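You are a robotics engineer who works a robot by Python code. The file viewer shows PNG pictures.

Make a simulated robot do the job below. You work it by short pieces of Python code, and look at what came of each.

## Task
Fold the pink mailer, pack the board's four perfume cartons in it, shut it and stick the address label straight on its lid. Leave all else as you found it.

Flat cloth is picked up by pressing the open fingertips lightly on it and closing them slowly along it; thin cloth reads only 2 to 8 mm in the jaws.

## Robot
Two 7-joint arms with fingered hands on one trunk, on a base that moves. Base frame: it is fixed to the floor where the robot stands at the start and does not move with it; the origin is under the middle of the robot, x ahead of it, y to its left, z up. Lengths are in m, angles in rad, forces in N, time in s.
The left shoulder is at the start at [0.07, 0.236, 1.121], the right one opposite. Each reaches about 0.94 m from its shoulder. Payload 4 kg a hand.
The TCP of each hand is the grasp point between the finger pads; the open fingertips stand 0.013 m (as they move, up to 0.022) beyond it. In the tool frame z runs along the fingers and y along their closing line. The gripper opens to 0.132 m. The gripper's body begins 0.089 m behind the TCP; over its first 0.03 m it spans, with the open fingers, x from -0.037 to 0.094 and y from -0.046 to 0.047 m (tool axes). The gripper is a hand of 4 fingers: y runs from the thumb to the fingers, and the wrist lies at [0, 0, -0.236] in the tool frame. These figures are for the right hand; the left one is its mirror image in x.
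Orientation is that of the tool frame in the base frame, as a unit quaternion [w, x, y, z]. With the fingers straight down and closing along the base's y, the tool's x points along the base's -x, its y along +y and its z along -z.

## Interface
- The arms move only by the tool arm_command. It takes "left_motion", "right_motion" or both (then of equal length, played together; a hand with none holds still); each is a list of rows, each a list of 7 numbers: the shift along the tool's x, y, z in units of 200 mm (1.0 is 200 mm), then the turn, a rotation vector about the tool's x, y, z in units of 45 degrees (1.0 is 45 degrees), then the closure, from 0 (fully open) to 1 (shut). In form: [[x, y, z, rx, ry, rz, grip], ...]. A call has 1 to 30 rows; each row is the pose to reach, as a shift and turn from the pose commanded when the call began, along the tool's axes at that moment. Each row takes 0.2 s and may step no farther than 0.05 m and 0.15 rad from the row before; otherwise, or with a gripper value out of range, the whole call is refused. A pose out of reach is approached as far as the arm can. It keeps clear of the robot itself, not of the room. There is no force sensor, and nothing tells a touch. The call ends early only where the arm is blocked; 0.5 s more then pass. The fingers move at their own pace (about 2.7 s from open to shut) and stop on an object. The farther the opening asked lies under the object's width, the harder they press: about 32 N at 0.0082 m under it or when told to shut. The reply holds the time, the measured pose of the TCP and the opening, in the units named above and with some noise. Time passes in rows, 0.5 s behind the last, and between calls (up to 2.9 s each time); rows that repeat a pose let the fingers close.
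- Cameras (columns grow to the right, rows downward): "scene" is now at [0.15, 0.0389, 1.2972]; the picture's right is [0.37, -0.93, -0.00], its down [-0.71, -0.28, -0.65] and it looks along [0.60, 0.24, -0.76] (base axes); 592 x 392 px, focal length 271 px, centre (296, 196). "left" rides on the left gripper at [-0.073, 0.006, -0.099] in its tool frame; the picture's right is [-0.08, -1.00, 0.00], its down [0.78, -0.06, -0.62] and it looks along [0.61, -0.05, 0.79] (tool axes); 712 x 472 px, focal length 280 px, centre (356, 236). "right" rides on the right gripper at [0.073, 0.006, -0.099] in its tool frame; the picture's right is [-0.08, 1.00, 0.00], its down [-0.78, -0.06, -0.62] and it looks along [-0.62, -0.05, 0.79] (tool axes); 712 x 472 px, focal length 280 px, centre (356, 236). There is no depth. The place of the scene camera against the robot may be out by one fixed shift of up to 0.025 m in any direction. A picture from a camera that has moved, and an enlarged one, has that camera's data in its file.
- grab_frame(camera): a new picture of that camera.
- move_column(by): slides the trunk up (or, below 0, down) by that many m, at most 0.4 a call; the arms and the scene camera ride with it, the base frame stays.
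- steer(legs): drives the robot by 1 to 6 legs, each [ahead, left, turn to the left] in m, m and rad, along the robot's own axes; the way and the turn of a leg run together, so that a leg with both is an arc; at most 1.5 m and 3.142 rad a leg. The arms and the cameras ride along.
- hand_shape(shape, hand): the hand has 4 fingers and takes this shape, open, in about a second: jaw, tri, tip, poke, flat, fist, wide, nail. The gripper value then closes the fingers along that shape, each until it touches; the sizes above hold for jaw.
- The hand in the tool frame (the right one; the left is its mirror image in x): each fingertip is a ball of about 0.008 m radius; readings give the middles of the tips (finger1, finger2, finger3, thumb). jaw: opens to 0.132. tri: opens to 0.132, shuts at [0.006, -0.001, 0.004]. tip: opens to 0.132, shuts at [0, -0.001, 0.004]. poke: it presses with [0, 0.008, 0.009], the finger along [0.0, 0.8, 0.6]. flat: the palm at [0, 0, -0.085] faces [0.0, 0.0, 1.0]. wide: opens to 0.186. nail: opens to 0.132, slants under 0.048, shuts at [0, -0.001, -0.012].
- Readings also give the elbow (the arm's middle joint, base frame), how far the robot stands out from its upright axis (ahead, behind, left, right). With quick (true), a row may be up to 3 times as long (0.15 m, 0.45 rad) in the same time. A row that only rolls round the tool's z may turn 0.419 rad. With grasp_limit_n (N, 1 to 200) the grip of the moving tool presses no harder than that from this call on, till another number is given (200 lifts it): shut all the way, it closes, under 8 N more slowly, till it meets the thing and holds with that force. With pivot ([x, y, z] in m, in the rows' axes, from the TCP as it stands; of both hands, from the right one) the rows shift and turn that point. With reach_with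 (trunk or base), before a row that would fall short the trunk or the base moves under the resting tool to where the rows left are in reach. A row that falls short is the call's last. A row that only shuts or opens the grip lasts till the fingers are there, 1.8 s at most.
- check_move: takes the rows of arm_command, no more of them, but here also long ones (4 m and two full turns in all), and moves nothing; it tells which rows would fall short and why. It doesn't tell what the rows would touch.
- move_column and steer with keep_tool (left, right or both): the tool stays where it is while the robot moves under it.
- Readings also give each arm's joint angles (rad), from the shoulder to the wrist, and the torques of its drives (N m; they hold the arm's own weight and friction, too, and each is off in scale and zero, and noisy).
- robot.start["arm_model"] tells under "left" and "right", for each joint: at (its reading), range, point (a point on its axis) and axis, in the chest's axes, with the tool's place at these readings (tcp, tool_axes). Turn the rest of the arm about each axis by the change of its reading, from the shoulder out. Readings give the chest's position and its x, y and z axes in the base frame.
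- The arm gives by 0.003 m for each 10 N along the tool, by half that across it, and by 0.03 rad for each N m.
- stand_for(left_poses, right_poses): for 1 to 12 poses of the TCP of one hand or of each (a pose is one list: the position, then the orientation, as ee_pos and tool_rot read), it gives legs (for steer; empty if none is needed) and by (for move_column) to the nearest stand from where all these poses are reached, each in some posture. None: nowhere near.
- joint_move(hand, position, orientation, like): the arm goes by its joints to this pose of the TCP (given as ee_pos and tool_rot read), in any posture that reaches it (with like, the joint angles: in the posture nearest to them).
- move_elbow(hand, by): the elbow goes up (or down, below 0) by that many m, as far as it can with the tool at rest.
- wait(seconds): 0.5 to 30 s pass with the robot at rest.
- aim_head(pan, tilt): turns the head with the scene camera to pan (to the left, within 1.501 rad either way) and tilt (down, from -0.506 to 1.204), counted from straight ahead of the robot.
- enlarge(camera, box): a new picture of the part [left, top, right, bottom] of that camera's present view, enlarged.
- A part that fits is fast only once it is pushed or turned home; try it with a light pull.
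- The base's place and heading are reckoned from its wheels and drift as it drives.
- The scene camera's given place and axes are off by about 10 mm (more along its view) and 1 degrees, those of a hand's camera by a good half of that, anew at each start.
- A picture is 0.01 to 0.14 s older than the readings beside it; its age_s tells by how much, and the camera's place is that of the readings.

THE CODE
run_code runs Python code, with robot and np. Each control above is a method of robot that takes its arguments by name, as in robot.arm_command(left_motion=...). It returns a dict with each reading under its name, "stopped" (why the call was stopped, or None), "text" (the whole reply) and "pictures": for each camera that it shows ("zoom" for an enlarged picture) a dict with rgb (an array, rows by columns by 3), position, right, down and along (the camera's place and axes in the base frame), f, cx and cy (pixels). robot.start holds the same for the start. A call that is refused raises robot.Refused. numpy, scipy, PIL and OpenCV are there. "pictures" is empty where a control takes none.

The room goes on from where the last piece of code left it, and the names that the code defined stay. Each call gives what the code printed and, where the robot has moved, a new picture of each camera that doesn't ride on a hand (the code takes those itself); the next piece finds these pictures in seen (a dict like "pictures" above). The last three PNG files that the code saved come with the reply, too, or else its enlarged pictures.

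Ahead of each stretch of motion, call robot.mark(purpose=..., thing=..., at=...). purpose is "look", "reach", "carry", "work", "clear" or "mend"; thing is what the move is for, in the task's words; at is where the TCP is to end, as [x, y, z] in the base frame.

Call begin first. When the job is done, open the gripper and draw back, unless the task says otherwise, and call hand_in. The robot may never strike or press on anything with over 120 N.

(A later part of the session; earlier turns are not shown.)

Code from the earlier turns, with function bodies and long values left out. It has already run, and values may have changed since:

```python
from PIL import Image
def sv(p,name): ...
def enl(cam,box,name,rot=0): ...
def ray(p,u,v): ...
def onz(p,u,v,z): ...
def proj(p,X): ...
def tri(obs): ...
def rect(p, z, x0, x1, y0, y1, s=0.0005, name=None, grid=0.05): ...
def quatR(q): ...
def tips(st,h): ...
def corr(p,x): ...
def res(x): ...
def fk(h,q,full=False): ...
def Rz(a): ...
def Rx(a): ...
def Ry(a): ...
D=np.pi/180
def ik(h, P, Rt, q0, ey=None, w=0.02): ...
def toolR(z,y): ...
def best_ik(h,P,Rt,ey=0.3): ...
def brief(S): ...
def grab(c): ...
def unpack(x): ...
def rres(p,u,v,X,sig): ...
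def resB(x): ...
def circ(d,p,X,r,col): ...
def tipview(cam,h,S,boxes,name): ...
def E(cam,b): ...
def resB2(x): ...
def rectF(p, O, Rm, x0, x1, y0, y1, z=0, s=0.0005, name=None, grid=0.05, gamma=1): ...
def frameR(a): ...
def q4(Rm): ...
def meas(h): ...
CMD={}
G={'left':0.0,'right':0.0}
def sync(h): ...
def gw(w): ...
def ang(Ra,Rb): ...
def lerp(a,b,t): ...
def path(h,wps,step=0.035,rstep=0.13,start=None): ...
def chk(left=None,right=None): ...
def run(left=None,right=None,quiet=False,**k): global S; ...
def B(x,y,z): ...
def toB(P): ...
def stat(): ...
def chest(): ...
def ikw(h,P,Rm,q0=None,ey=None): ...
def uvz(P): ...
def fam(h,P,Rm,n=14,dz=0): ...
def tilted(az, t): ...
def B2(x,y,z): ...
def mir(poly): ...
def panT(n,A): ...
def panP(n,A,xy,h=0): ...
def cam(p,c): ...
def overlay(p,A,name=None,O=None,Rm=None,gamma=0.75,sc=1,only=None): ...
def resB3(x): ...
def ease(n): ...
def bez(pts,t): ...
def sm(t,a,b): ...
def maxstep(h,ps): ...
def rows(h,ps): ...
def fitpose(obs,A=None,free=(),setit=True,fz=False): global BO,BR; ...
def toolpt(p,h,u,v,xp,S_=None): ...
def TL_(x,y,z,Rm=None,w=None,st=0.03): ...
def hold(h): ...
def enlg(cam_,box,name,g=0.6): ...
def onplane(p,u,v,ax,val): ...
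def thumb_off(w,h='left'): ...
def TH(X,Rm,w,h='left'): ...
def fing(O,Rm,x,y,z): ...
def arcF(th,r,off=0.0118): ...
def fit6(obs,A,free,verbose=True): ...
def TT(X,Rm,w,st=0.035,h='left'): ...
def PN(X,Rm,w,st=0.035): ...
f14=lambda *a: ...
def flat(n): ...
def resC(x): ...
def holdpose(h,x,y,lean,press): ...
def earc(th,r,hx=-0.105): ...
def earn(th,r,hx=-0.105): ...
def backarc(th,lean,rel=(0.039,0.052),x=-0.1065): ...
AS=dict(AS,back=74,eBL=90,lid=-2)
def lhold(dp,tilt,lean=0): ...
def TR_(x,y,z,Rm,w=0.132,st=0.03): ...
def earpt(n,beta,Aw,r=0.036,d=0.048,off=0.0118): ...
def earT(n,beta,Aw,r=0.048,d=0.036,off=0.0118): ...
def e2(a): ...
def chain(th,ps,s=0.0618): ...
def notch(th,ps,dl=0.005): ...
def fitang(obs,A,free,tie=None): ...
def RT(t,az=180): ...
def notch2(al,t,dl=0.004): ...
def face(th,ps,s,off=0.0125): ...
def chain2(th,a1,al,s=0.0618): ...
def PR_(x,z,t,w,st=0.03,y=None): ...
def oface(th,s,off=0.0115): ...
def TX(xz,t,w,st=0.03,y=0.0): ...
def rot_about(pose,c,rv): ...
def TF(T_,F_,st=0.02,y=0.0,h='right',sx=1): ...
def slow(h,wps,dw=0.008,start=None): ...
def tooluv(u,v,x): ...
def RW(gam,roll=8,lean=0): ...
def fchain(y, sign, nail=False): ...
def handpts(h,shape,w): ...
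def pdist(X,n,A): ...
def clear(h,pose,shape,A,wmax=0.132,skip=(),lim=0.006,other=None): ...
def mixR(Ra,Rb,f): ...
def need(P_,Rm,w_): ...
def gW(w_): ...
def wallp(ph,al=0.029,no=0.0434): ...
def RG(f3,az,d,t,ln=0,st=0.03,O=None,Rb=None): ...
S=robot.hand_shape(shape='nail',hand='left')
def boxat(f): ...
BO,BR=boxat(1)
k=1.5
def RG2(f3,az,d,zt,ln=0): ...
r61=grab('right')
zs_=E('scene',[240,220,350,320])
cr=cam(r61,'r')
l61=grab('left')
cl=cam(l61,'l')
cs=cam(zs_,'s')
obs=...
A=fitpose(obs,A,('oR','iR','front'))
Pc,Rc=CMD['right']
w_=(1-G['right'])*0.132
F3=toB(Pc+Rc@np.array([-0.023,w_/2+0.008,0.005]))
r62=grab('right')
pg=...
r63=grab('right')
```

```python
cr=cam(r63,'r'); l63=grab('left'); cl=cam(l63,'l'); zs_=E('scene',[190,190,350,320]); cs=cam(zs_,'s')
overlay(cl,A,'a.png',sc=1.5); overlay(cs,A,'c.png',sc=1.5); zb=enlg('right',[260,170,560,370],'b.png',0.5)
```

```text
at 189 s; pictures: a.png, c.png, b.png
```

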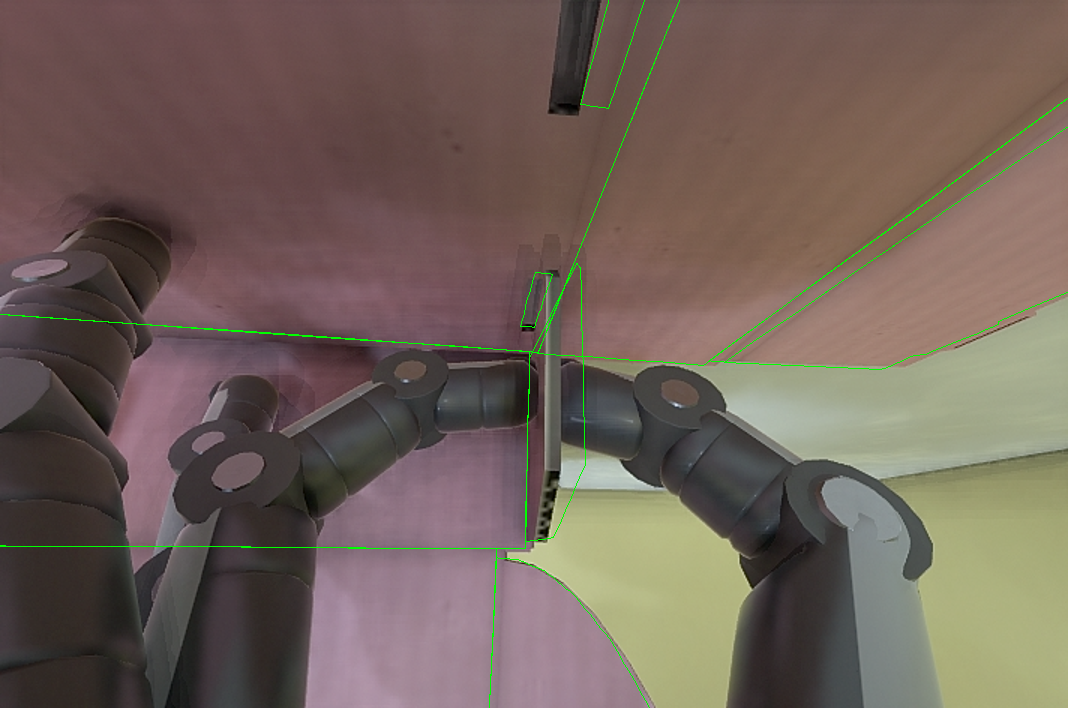

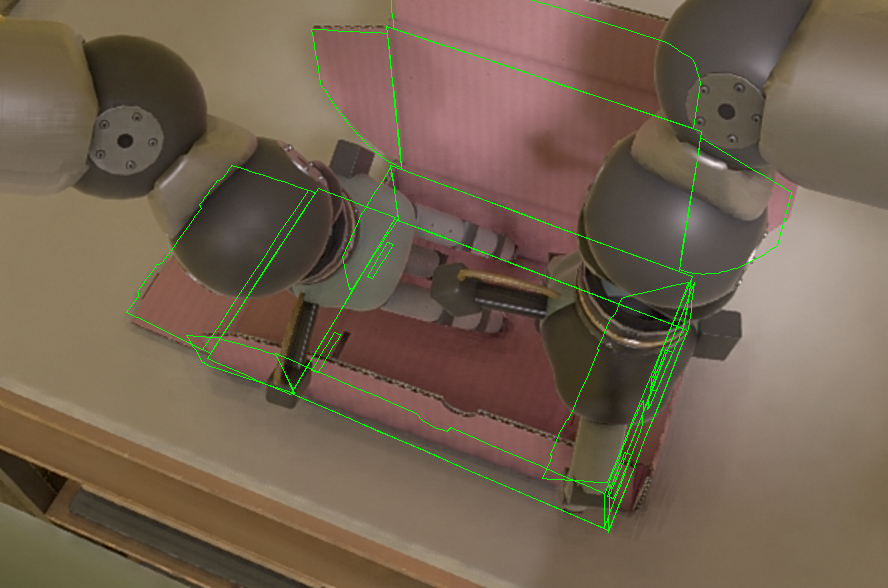

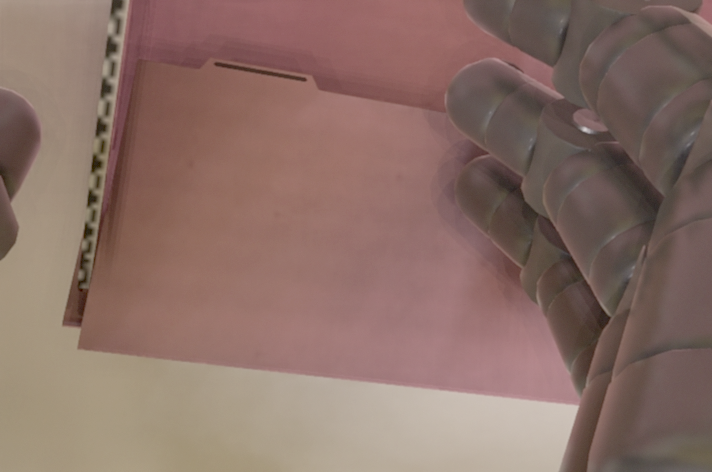

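```python
def zp(z,u,v,kk=1): return cam(z,'r'),u/kk,v/kk
czb=cam(zb,'r')
obs=[('iFR',czb,143,61),('wFR',czb,85,289),(('iR',(0.176,-0.0657)),czb,80,347),(('oR',(0.170,-0.0697)),czb,64,324),(('iR',(0.2402,-0.0474)),czb,211,58),(('iR',(0.2402,-0.0257)),czb,313,75),('sBL',cl,536/k,302/k),('iBL',cl,897/k,367/k),(('base',(-0.1015,-0.0219)),cl,564/k,112/k),('iFL',cs,133/k-2,325/k+1),('nR',cs,477/k-2,412/k+1),('nL',cs,441/k-2,400/k+1),('cFR',cs,636/k-2,511/k+1)]
A=fitpose(obs,A,('oR','iR','sR','front'))
overlay(cr,A,'b.png',sc=1.5); overlay(cs,A,'c.png',sc=1.5)
print(np.round([toB(t) for t in tips(S,'right')],4)); print(panP('iR',A,[(0.176,0),(0.2377,0)]))
Pc,Rc=CMD['right']; w_=(1-G['right'])*0.132
print(toB(Pc+Rc@np.array([-0.023,w_/2+0.008,0.005])))
```

```text
pose uvz [0.526 0.064 0.753] yaw rel table 1.6 shift(box) [3.5 7.9 0. ] {'oR': 85.3, 'iR': 120.9, 'sR': 4.0, 'front': 92.3} res mm [0.3 1.4 0.2 0.5 0.8 0.4 1.9 2.1 0.8 0.7 0.7 0.4 2.7]
[[ 0.0279 -0.0016  0.0585]
 [ 0.0495  0.005   0.0538]
 [ 0.0695  0.0164  0.0518]
 [ 0.076  -0.0887  0.0511]]
[[0.1129 0.     0.068 ]
 [0.0595 0.     0.037 ]]
[0.076  0.0141 0.047 ]
at 189 s; pictures: b.png, c.png
```

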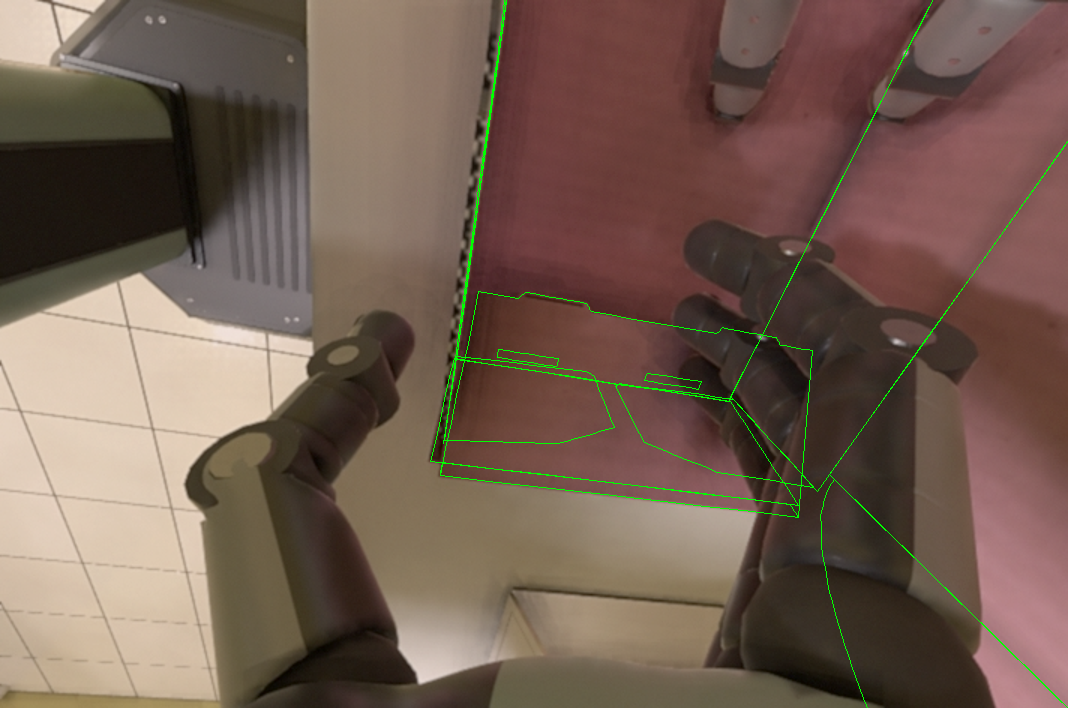

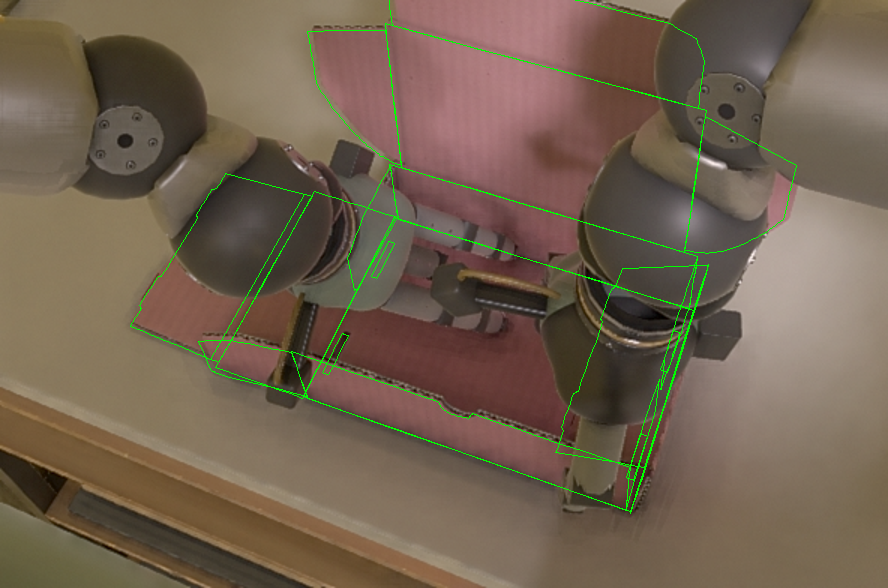

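```python
AS.update(front=91)
F3=np.array([0.0755,0.015,0.047])
pg=[]
for az,d_ in ((112,0.105),(118,0.110),(125,0.113),(132,0.113),(139,0.107),(146,0.099),(153,0.091),(160,0.083),(167,0.075),(173,0.068),(178,0.062),(180,0.057)):
    f=(az-106)/74; pg.append(RG2(F3,az,d_,0.047-0.004*f,10*(1-f)))
oth=('left',(*meas('left'),1.0),'nail',0.132)
for p in pg: print(np.round(toB(p[0]+p[1]@thumb_off((1-p[2])*0.132,'right')),3),round((1-p[2])*0.132,3),clear('right',p,'jaw',A,other=oth,skip=('iR',)))
print(maxstep('right',pg)); t=chk(right=pg)
```

```text
[ 0.094 -0.091  0.047] 0.087 []
[ 0.107 -0.093  0.046] 0.091 []
[ 0.122 -0.091  0.046] 0.095 []
[ 0.134 -0.084  0.046] 0.095 []
[ 0.141 -0.072  0.045] 0.088 []
[ 0.145 -0.059  0.045] 0.081 []
[ 0.146 -0.047  0.044] 0.072 []
[ 0.146 -0.035  0.044] 0.065 []
[ 0.143 -0.024  0.044] 0.056 []
[ 0.14  -0.016  0.043] 0.05 []
[ 0.137 -0.01   0.043] 0.044 []
[ 0.132 -0.008  0.043] 0.039 []
(np.float64(0.007792446764599175), np.float64(0.1241170167102885))
every row is in reach
right fingertips at the last pose, as now bent (base frame): [[0.454, 0.2, 0.802], [0.475, 0.21, 0.801], [0.493, 0.224, 0.803], [0.515, 0.12, 0.795]]
at 189 s; pictures: scene
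```

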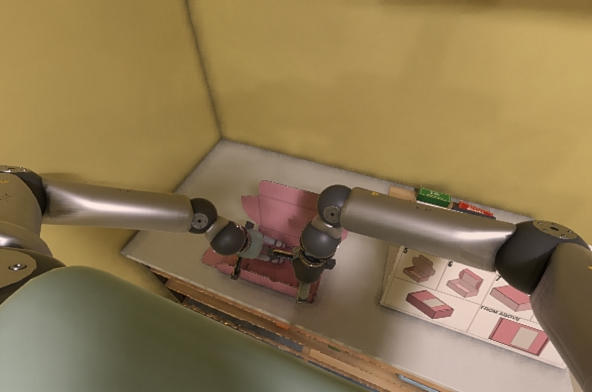

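```python
robot.mark(purpose='work',thing='right side wall of the pink mailer',at=list(map(float,pg[-1][0])))
run(right=pg,quiet=True)
r64=grab('right'); stat(); print(np.round([toB(t) for t in tips(S,'right')],4)); print(S['right_fingertips'])
overlay(cam(r64,'r'),A,'b.png',sc=1.5)
zs_=E('scene',[240,220,350,320]); overlay(cam(zs_,'s'),A,'c.png',sc=1.5)
```

```text
t 191.5 chest [0.1352, -0.0758, 1.2981]
left box [-0.1018  0.0321  0.0183] err(box)mm [0.5 1.3 1.5] rot [-0.    -0.016  0.012] w 0.0002 elb uvz [0.297 0.408 1.174]
   q [0.808, 1.115, -1.55, 2.019, -0.559, -0.878, 0.45] tq [4.94, 7.62, 1.57, 2.24, -1.31, 0.5, -0.56]
right box [ 0.1024 -0.0086  0.0498] err(box)mm [-0.6 -0.6  0.2] rot [ 0.006 -0.001 -0.001] w 0.0619 elb uvz [ 0.5   -0.331  1.218]
   q [1.367, -0.007, -1.913, 1.501, -1.127, -0.18, 1.463] tq [18.61, -1.22, 7.67, 2.74, -0.1, 0.02, 0.23]
[[ 0.0606 -0.032   0.0489]
 [ 0.0552 -0.0088  0.048 ]
 [ 0.0449  0.0149  0.0498]
 [ 0.1325 -0.0079  0.0436]]
[[0.0235, 0.0416, 0.0044], [0.0003, 0.0469, 0.0059], [-0.0234, 0.0574, 0.0051], [-0.0007, -0.0305, 0.0036]]
at 192 s; pictures: scene, b.png, c.png
```

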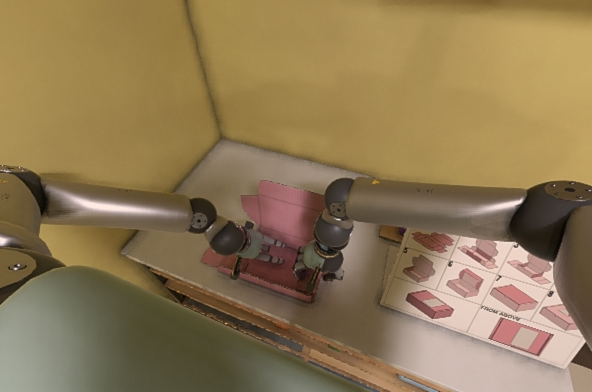

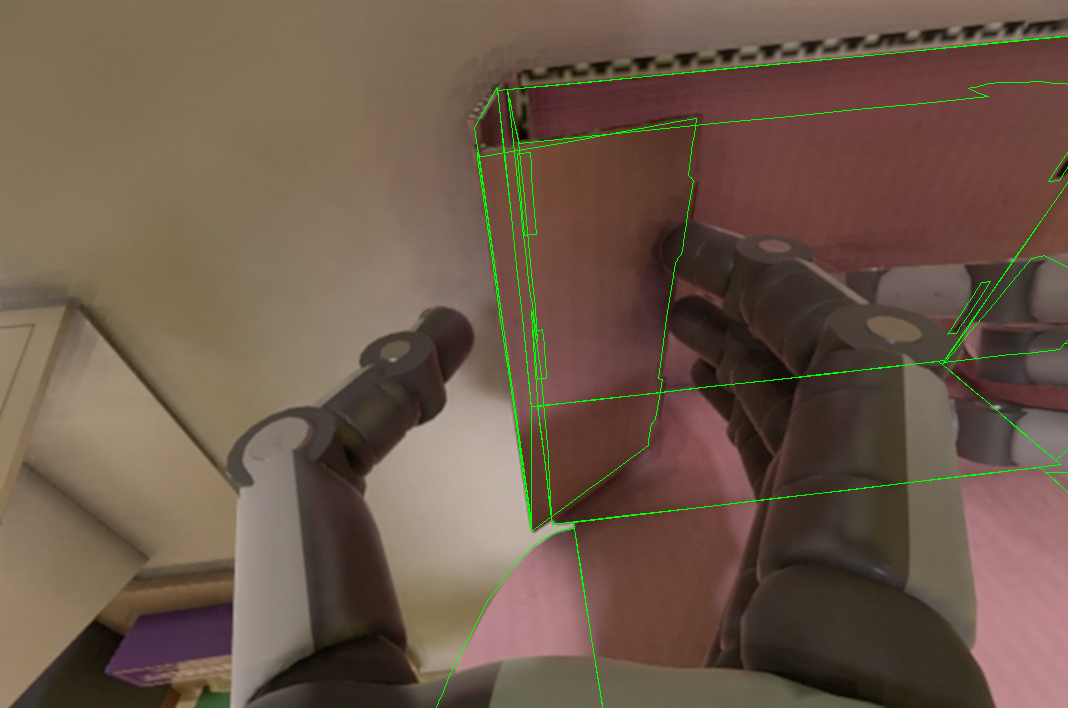

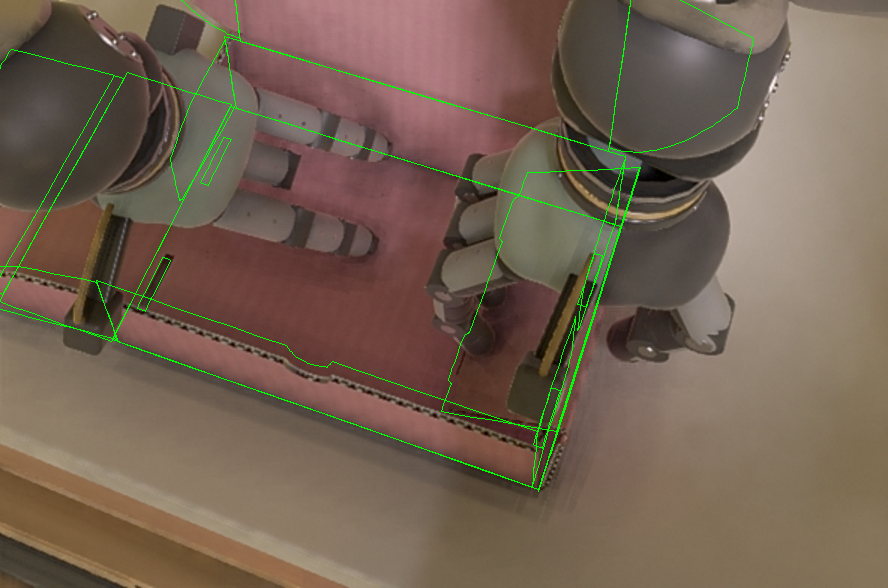

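```python
AS.update(front=83); A.update(front=83)
def RF(xf,zf,t,yf,g,y=-0.005,az=180,h='right'):
    Rm=BR@tilted(az,t); return (B(xf,y,zf)-Rm@np.array([0,yf,0.005]),Rm,g)
g_=gw(0.069)
pg=[RF(0.064,0.0475,4,0.0425,g_,-0.008),RF(0.066,0.046,4,0.0425,g_,-0.008),RF(0.068,0.0445,4,0.0425,g_,-0.008)]
robot.mark(purpose='work',thing='right inner wall of the pink mailer',at=list(map(float,pg[-1][0])))
run(right=pg,quiet=True)
r65=grab('right'); stat(); print(np.round([toB(t) for t in tips(S,'right')],4)); print(S['right_fingertips'])
overlay(cam(r65,'r'),A,'b.png',sc=1.5)
```

```text
t 193.5 chest [0.135, -0.0758, 1.2981]
left box [-0.1018  0.0321  0.0183] err(box)mm [0.5 1.3 1.5] rot [ 0.    -0.014  0.013] w 0.0002 elb uvz [0.297 0.408 1.174]
   q [0.808, 1.115, -1.55, 2.019, -0.559, -0.878, 0.45] tq [4.55, 7.43, 1.34, 1.91, -1.41, 0.42, -0.55]
right box [ 0.1087 -0.0096  0.0468] err(box)mm [-2.  -1.6  0.3] rot [-0.001  0.002 -0.005] w 0.0701 elb uvz [ 0.499 -0.33   1.217]
   q [1.365, -0.002, -1.918, 1.501, -1.136, -0.178, 1.463] tq [19.1, -0.65, 6.44, 1.0, -0.62, -0.11, 0.2]
[[ 0.0648 -0.032   0.0448]
 [ 0.0649 -0.0093  0.044 ]
 [ 0.0651  0.0141  0.0455]
 [ 0.1515 -0.0093  0.0395]]
[[0.0226, 0.0435, 0.0052], [-0.0001, 0.0435, 0.0059], [-0.0235, 0.0435, 0.0044], [-0.0005, -0.0432, 0.0042]]
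at 193 s; pictures: scene, b.png
```

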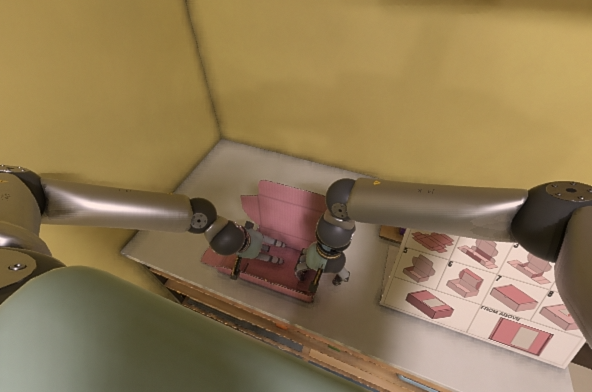

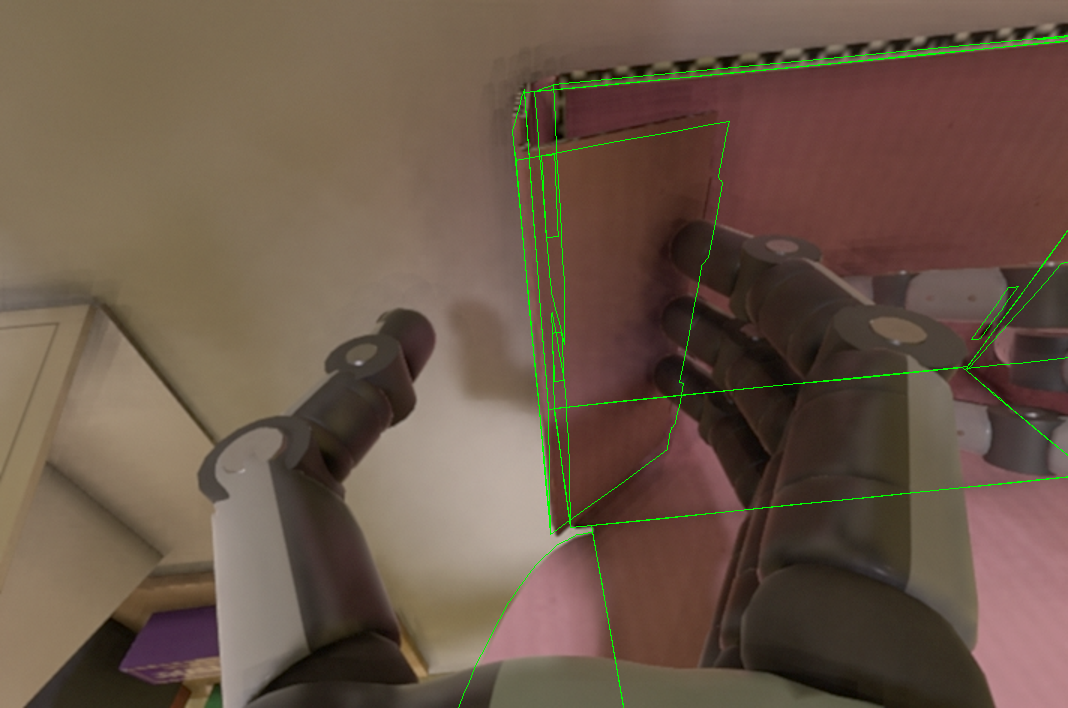

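```python
def RC(xc,z,w_,t=3,y=-0.008): 
    Rm=BR@tilted(180,t); return (B(xc,y,z)-Rm@np.array([0,0,0.005]),Rm,gw(w_))
pg=[RC(0.110,0.040,0.062),RC(0.109,0.037,0.055),RC(0.108,0.034,0.048)]
run(right=pg,quiet=True)
r66=grab('right'); stat(); print(np.round([toB(t) for t in tips(S,'right')],4)); print(S['right_fingertips'])
overlay(cam(r66,'r'),A,'b.png',sc=1.5)
```

```text
t 194.6 chest [0.1351, -0.0756, 1.2981]
left box [-0.1018  0.0321  0.0183] err(box)mm [0.5 1.3 1.5] rot [-0.    -0.015  0.01 ] w 0.0002 elb uvz [0.297 0.408 1.174]
   q [0.808, 1.115, -1.55, 2.019, -0.559, -0.878, 0.452] tq [4.69, 6.91, 1.43, 2.25, -1.42, 0.22, -0.56]
right box [ 0.1066 -0.0104  0.0381] err(box)mm [-1.7 -2.4 -0.9] rot [ 0.008  0.005 -0.003] w 0.0544 elb uvz [ 0.496 -0.324  1.212]
   q [1.351, -0.03, -1.93, 1.466, -1.138, -0.185, 1.459] tq [18.03, -1.27, 6.65, 1.96, -0.68, 0.01, 0.3]
[[ 0.0692 -0.0338  0.035 ]
 [ 0.0702 -0.0106  0.0356]
 [ 0.0681  0.0128  0.0366]
 [ 0.1408 -0.0098  0.0333]]
[[0.0236, 0.0371, 0.005], [0.0004, 0.0362, 0.0046], [-0.023, 0.0384, 0.0039], [-0.0006, -0.0344, 0.0028]]
at 195 s; pictures: scene, b.png
```

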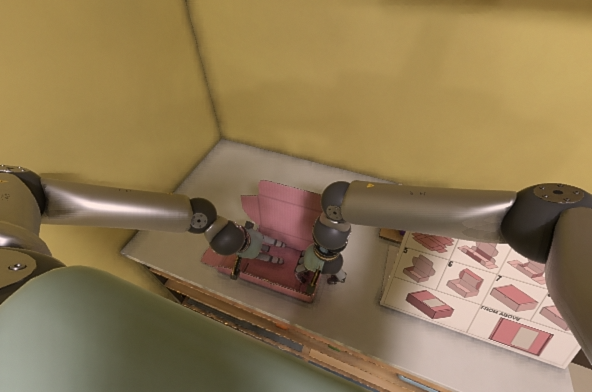

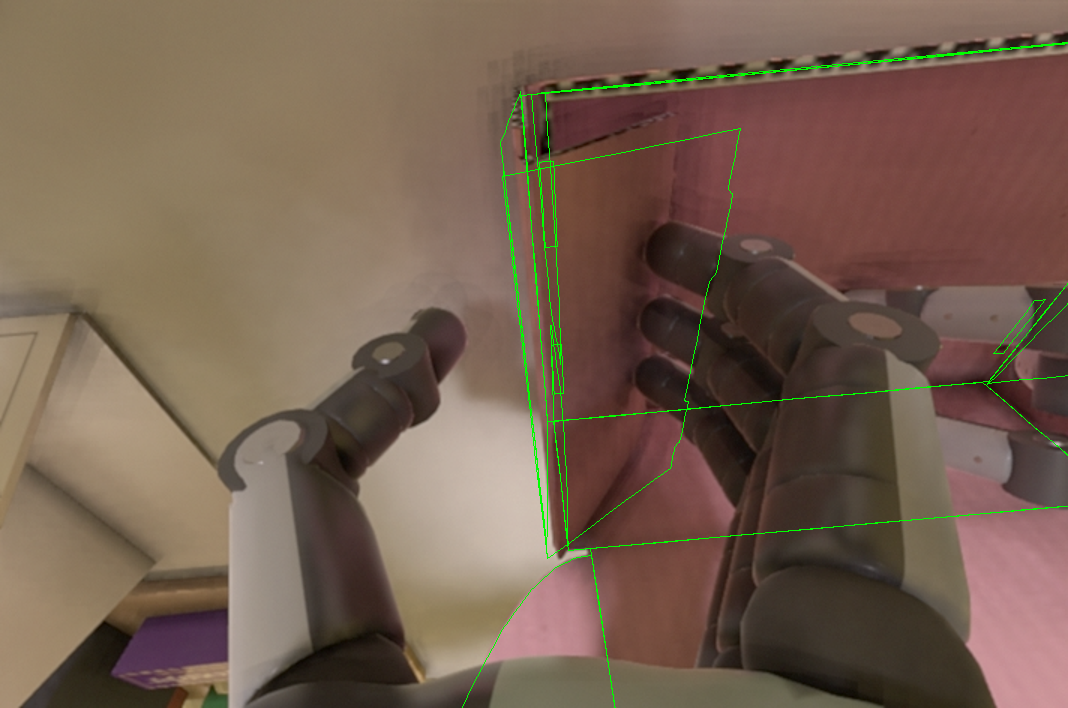

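```python
pg=[RC(0.110,0.031,0.040),RC(0.112,0.028,0.032),RC(0.113,0.026,0.024),RC(0.113,0.026,0.016)]
run(right=pg,quiet=True)
r67=grab('right'); stat(); print(np.round([toB(t) for t in tips(S,'right')],4)); print(S['right_fingertips'])
A.update(oR=90,sR=50,iR=110)
overlay(cam(r67,'r'),A,'b.png',sc=1.5)
zs_=E('scene',[250,230,340,320]); Image.fromarray(np.clip((zs_['rgb']/255.)**0.6*255,0,255).astype(np.uint8)).resize((888,588),Image.BICUBIC).save('c.png')
```

```text
t 200.9 chest [0.1349, -0.0754, 1.2981]
left box [-0.0977  0.0309  0.0172] err(box)mm [4.6 0.1 0.4] rot [-0.    -0.016  0.006] w 0.0002 elb uvz [0.297 0.406 1.175]
   q [0.806, 1.114, -1.552, 2.021, -0.56, -0.88, 0.45] tq [5.75, 10.21, 2.46, -0.32, -1.09, -0.69, -0.58]
right box [ 0.1095 -0.0091  0.0312] err(box)mm [-3.8 -1.1  0.2] rot [-0.     0.003 -0.001] w 0.0207 elb uvz [ 0.495 -0.324  1.208]
   q [1.34, -0.026, -1.941, 1.45, -1.127, -0.183, 1.438] tq [19.46, 0.95, 5.18, 2.42, -2.41, 0.08, 0.24]
[[ 0.0886 -0.0323  0.0271]
 [ 0.089  -0.0088  0.028 ]
 [ 0.0884  0.0136  0.0266]
 [ 0.1181 -0.0092  0.0316]]
[[0.0233, 0.0206, 0.0052], [-0.0002, 0.0203, 0.0043], [-0.0226, 0.0208, 0.0057], [0.0001, -0.0086, -0.0009]]
at 201 s; pictures: scene, b.png, c.png
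```

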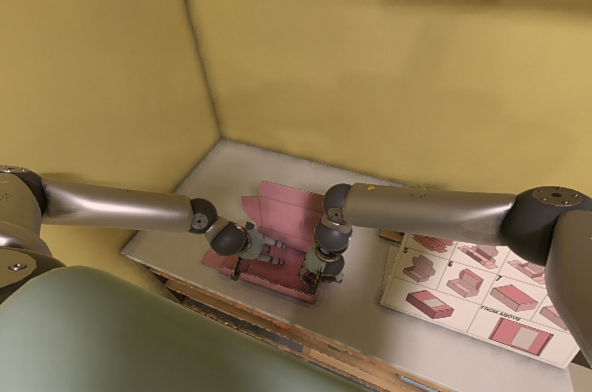

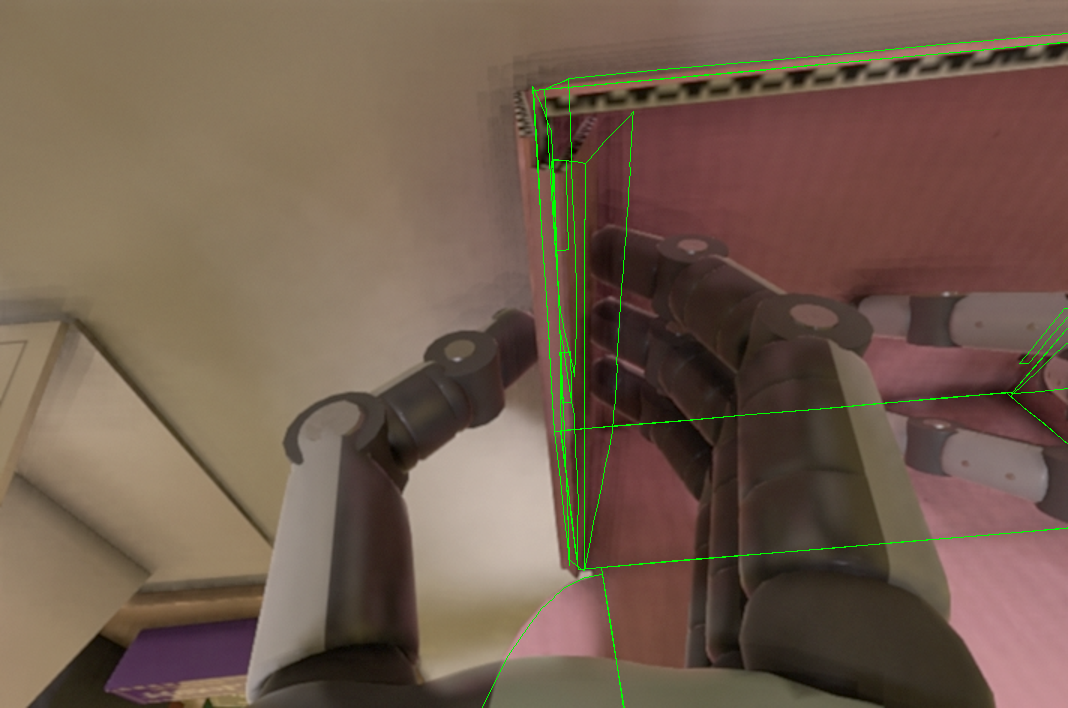

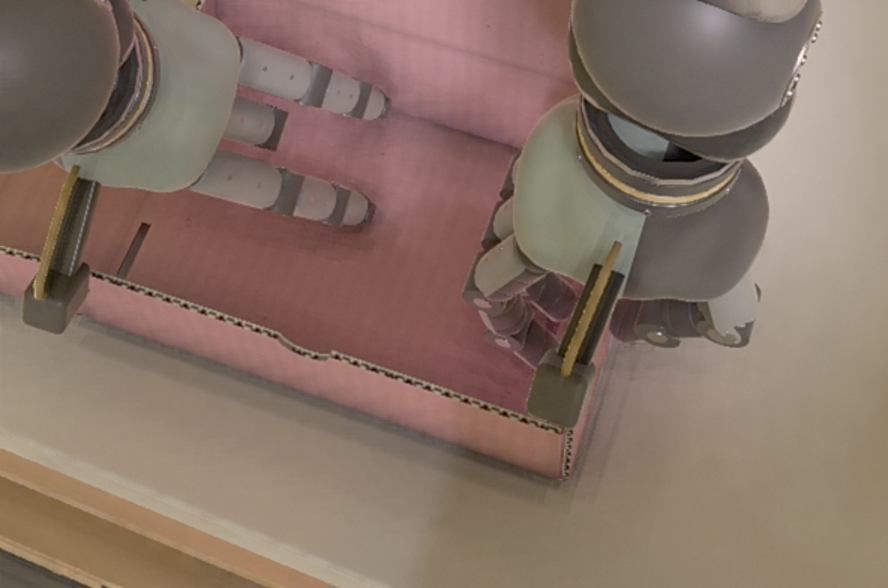

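```python
za=enlg('right',[325,45,445,165],'a.png',0.45)
zb=enlg('right',[340,130,460,290],'b.png',0.45)
zc=enlg('right',[340,320,440,400],'c.png',0.45)
print(za['rgb'].shape,za['f'],za['cx'],za['cy'])
```

```text
(472, 712, 3) 1101.7 241.9 751.3
at 201 s; pictures: a.png, b.png, c.png
```

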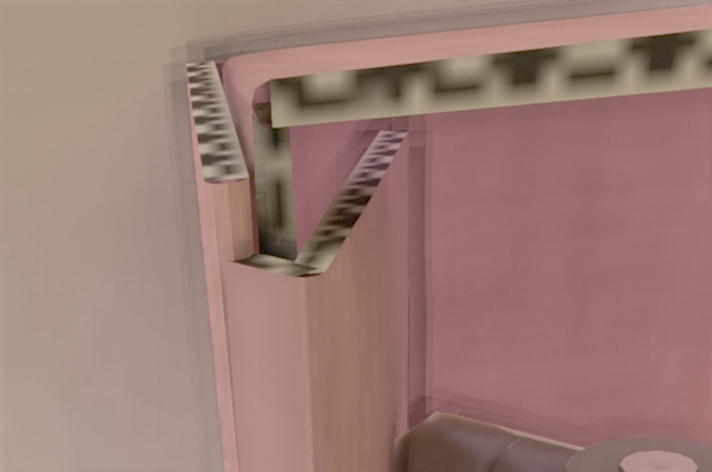

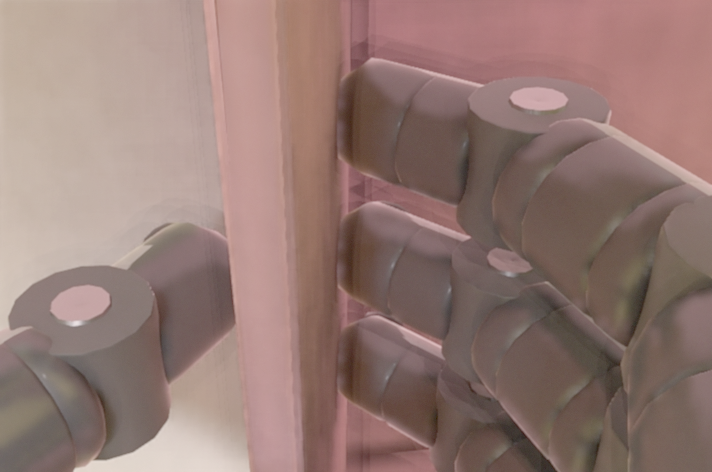

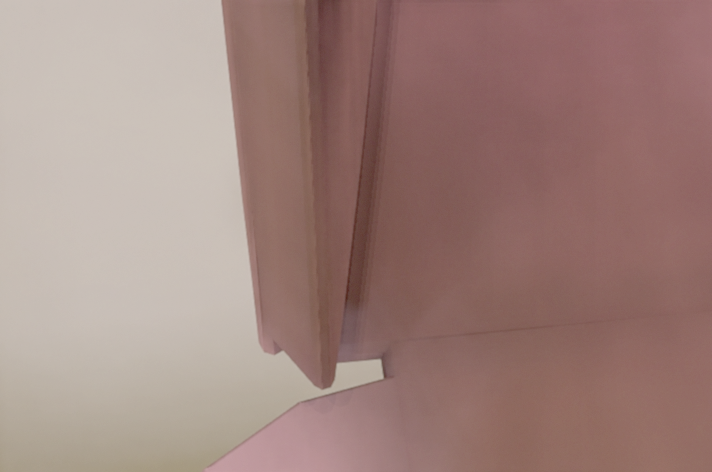

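```python
def tabgap(name='a.png'):
    z=enlg('right',[325,45,445,165],name,0.45); return z
pg=[RC(0.111,0.028,0.0),RC(0.110,0.029,0.0)]
run(right=pg,quiet=True)
r68=grab('right'); stat(); print(np.round([toB(t) for t in tips(S,'right')],4)); print(S['right_fingertips'])
za=tabgap()
overlay(cam(r68,'r'),A,'b.png',sc=1.5)
```

```text
t 201.9 chest [0.1353, -0.0755, 1.2981]
left box [-0.0979  0.0309  0.0172] err(box)mm [4.5 0.  0.4] rot [-0.004 -0.019  0.005] w 0.0002 elb uvz [0.297 0.406 1.175]
   q [0.806, 1.115, -1.552, 2.023, -0.559, -0.874, 0.449] tq [5.96, 9.42, 2.81, -0.21, -1.06, -0.5, -0.5]
right box [ 0.1095 -0.0097  0.0314] err(box)mm [-0.7 -1.7 -2.6] rot [ 0.001 -0.001 -0.001] w 0.0176 elb uvz [ 0.498 -0.323  1.208]
   q [1.34, -0.03, -1.937, 1.45, -1.134, -0.182, 1.445] tq [20.49, -1.09, 7.52, 1.92, -1.24, 0.15, 0.11]
[[ 0.09   -0.0331  0.0279]
 [ 0.0902 -0.0098  0.0268]
 [ 0.09    0.014   0.0266]
 [ 0.1178 -0.0094  0.0307]]
[[0.0234, 0.0193, 0.0045], [0.0001, 0.0191, 0.0056], [-0.0237, 0.0193, 0.0058], [-0.0003, -0.0083, 0.0003]]
at 202 s; pictures: scene, a.png, b.png
```

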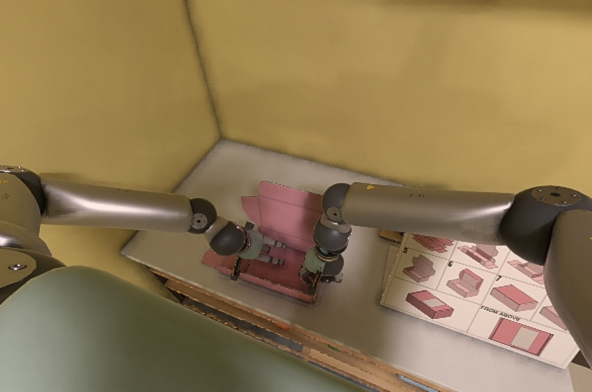

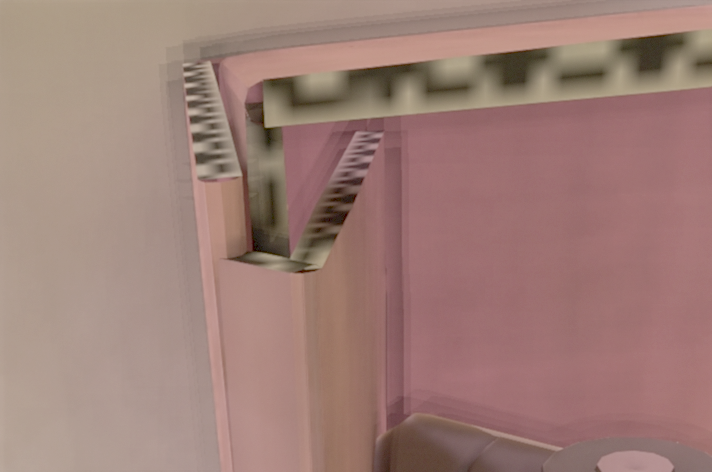

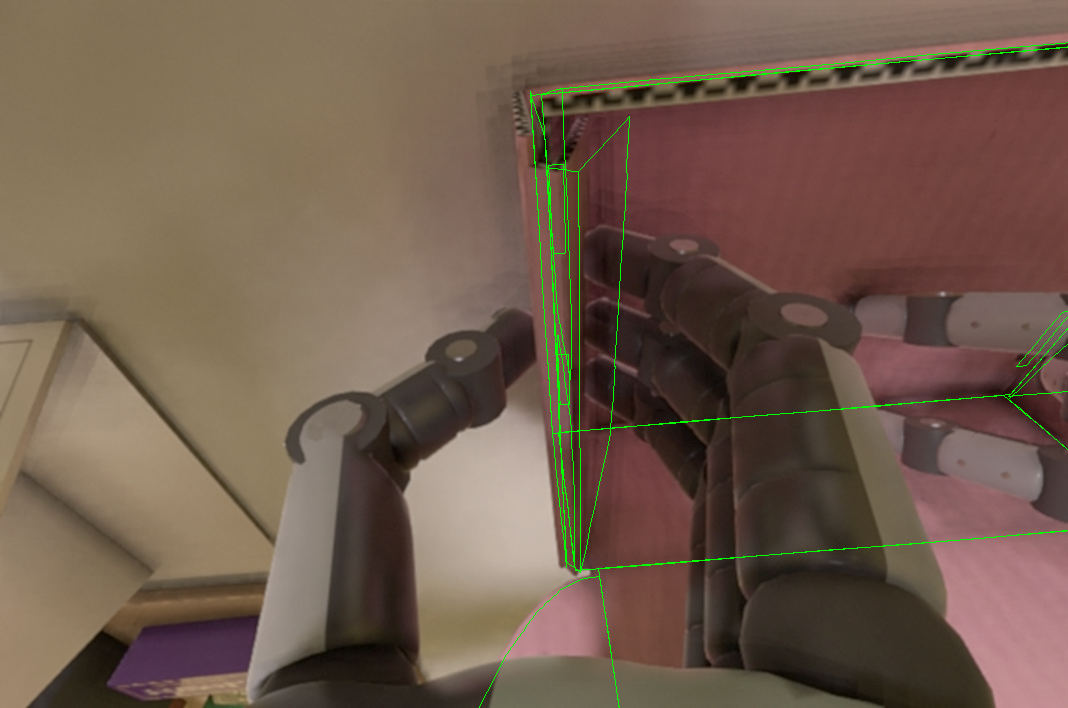

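```python
R0=(CMD['right'][0],CMD['right'][1],1.0); Tc=tips(S,'right')[3]
pg=[rot_about(R0,Tc,BR@np.array([0,a*D,0])) for a in (5,10,15)]
print([np.round(toB(p[0]+p[1]@np.array([0,0.019,0.005])),4) for p in [R0]+pg])
run(right=pg,quiet=True)
r69=grab('right'); stat(); print(np.round([toB(t) for t in tips(S,'right')],4)); print(S['right_fingertips'])
za=tabgap()
overlay(cam(r69,'r'),A,'b.png',sc=1.5)
```

```text
[array([ 0.091, -0.008,  0.03 ]), array([ 0.0911, -0.008 ,  0.0323]), array([ 0.0913, -0.008 ,  0.0347]), array([ 0.0918, -0.008 ,  0.0369])]
t 203.0 chest [0.1355, -0.0762, 1.2982]
left box [-0.0978  0.0307  0.0175] err(box)mm [ 4.5 -0.1  0.7] rot [-0.005 -0.027  0.005] w 0.0002 elb uvz [0.296 0.409 1.173]
   q [0.806, 1.121, -1.552, 2.021, -0.552, -0.86, 0.445] tq [5.85, 9.12, 2.81, 0.22, -1.04, -0.64, -0.6]
right box [ 0.1106 -0.01    0.0336] err(box)mm [-0.8 -2.  -2.2] rot [ 0.006 -0.011 -0.003] w 0.0166 elb uvz [ 0.492 -0.402  1.196]
   q [1.3, 0.201, -1.918, 1.625, -0.874, -0.223, 1.304] tq [21.59, -1.42, 11.16, 4.09, 1.39, 0.18, 0.25]
[[ 0.0907 -0.0325  0.0334]
 [ 0.0918 -0.0099  0.0338]
 [ 0.0911  0.013   0.033 ]
 [ 0.1175 -0.0097  0.0324]]
[[0.0226, 0.0189, 0.006], [0.0, 0.018, 0.0054], [-0.0229, 0.0185, 0.0065], [-0.0003, -0.0069, -0.0009]]
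at 203 s; pictures: scene, a.png, b.png
```

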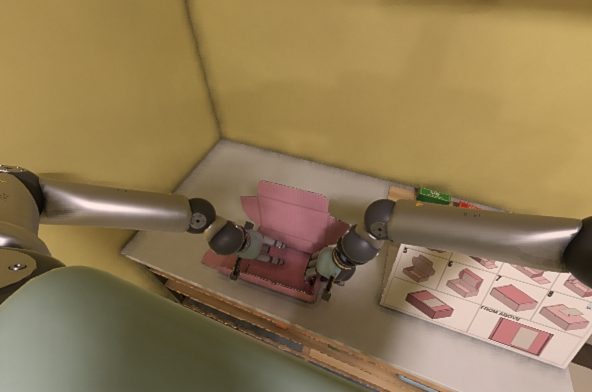

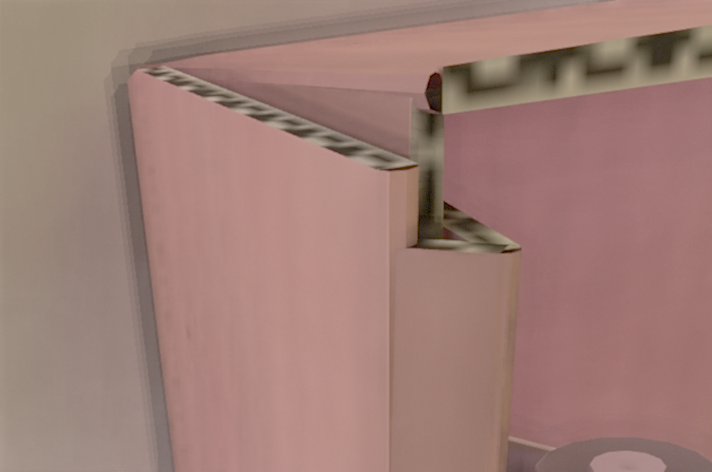

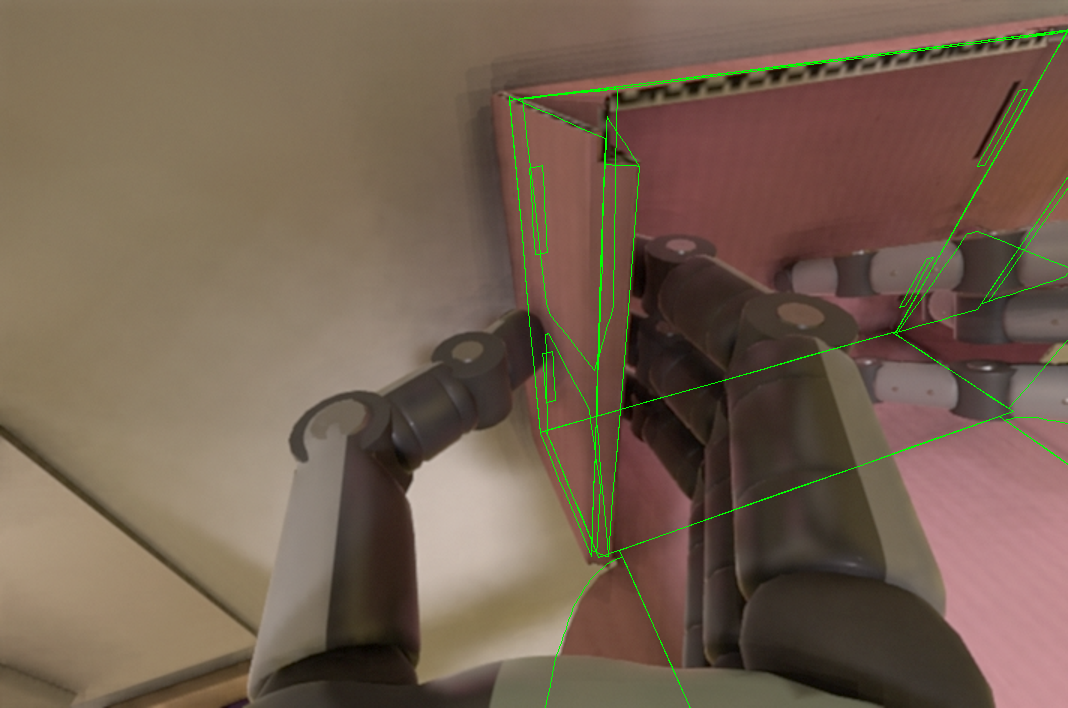

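```python
BO=B(0.003,0,0)
pg=[RC(0.104,0.033,0.024,12),RC(0.102,0.029,0.030,5),RC(0.101,0.021,0.034,-1),RC(0.100,0.0135,0.034,-5)]
robot.mark(purpose='work',thing='right inner wall of the pink mailer',at=list(map(float,pg[-1][0])))
run(right=pg,quiet=True); stat(); print(np.round([toB(t) for t in tips(S,'right')],4))
za=enlg('right',[290,45,450,185],'a.png',0.45)
pg=[RC(0.101,0.0135,0.0,-5)]
run(right=pg,quiet=True)
r70=grab('right'); stat(); print(np.round([toB(t) for t in tips(S,'right')],4)); print(S['right_fingertips'])
zb=enlg('right',[290,45,450,185],'b.png',0.45)
overlay(cam(r70,'r'),A,'c.png',sc=1.5)
```

```text
t 204.5 chest [0.135, -0.0759, 1.2982]
left box [-0.1036  0.0316  0.0167] err(box)mm [ 1.7  0.7 -0.1] rot [-0.005 -0.017  0.003] w 0.0002 elb uvz [0.298 0.405 1.175]
   q [0.808, 1.115, -1.55, 2.019, -0.56, -0.873, 0.449] tq [5.79, 8.45, 2.15, 1.35, -0.91, -0.06, -0.49]
right box [ 0.0987 -0.0088  0.0188] err(box)mm [-0.9 -0.8  0.3] rot [ 0.001 -0.001 -0.003] w 0.0407 elb uvz [ 0.484 -0.266  1.204]
   q [1.319, -0.194, -1.979, 1.255, -1.241, -0.138, 1.454] tq [17.59, -1.95, 5.6, 1.59, -0.83, -0.02, 0.24]
[[ 0.0718 -0.0317  0.0112]
 [ 0.0711 -0.0089  0.0113]
 [ 0.0703  0.0147  0.0108]
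 [ 0.1266 -0.009   0.0184]]
t 205.6 chest [0.1349, -0.0757, 1.2982]
left box [-0.1036  0.0316  0.0167] err(box)mm [ 1.7  0.7 -0.1] rot [-0.005 -0.017  0.003] w 0.0002 elb uvz [0.298 0.405 1.175]
   q [0.808, 1.115, -1.552, 2.019, -0.56, -0.873, 0.449] tq [5.67, 8.73, 2.35, 1.23, -0.94, -0.09, -0.5]
right box [ 0.1003 -0.0087  0.0188] err(box)mm [-0.3 -0.7  0.3] rot [ 0.001 -0.003 -0.003] w 0.0299 elb uvz [ 0.482 -0.269  1.202]
   q [1.319, -0.192, -1.981, 1.257, -1.241, -0.14, 1.452] tq [19.6, -2.08, 6.57, 1.17, -0.93, -0.03, 0.19]
[[ 0.0731 -0.0311  0.0121]
 [ 0.0752 -0.008   0.0102]
 [ 0.0728  0.0144  0.0114]
 [ 0.1229 -0.0088  0.0167]]
[[0.0225, 0.0276, 0.0042], [-0.0006, 0.0258, 0.0063], [-0.023, 0.0281, 0.0049], [0.0001, -0.0223, 0.0041]]
at 206 s; pictures: scene, a.png, b.png, c.png
```

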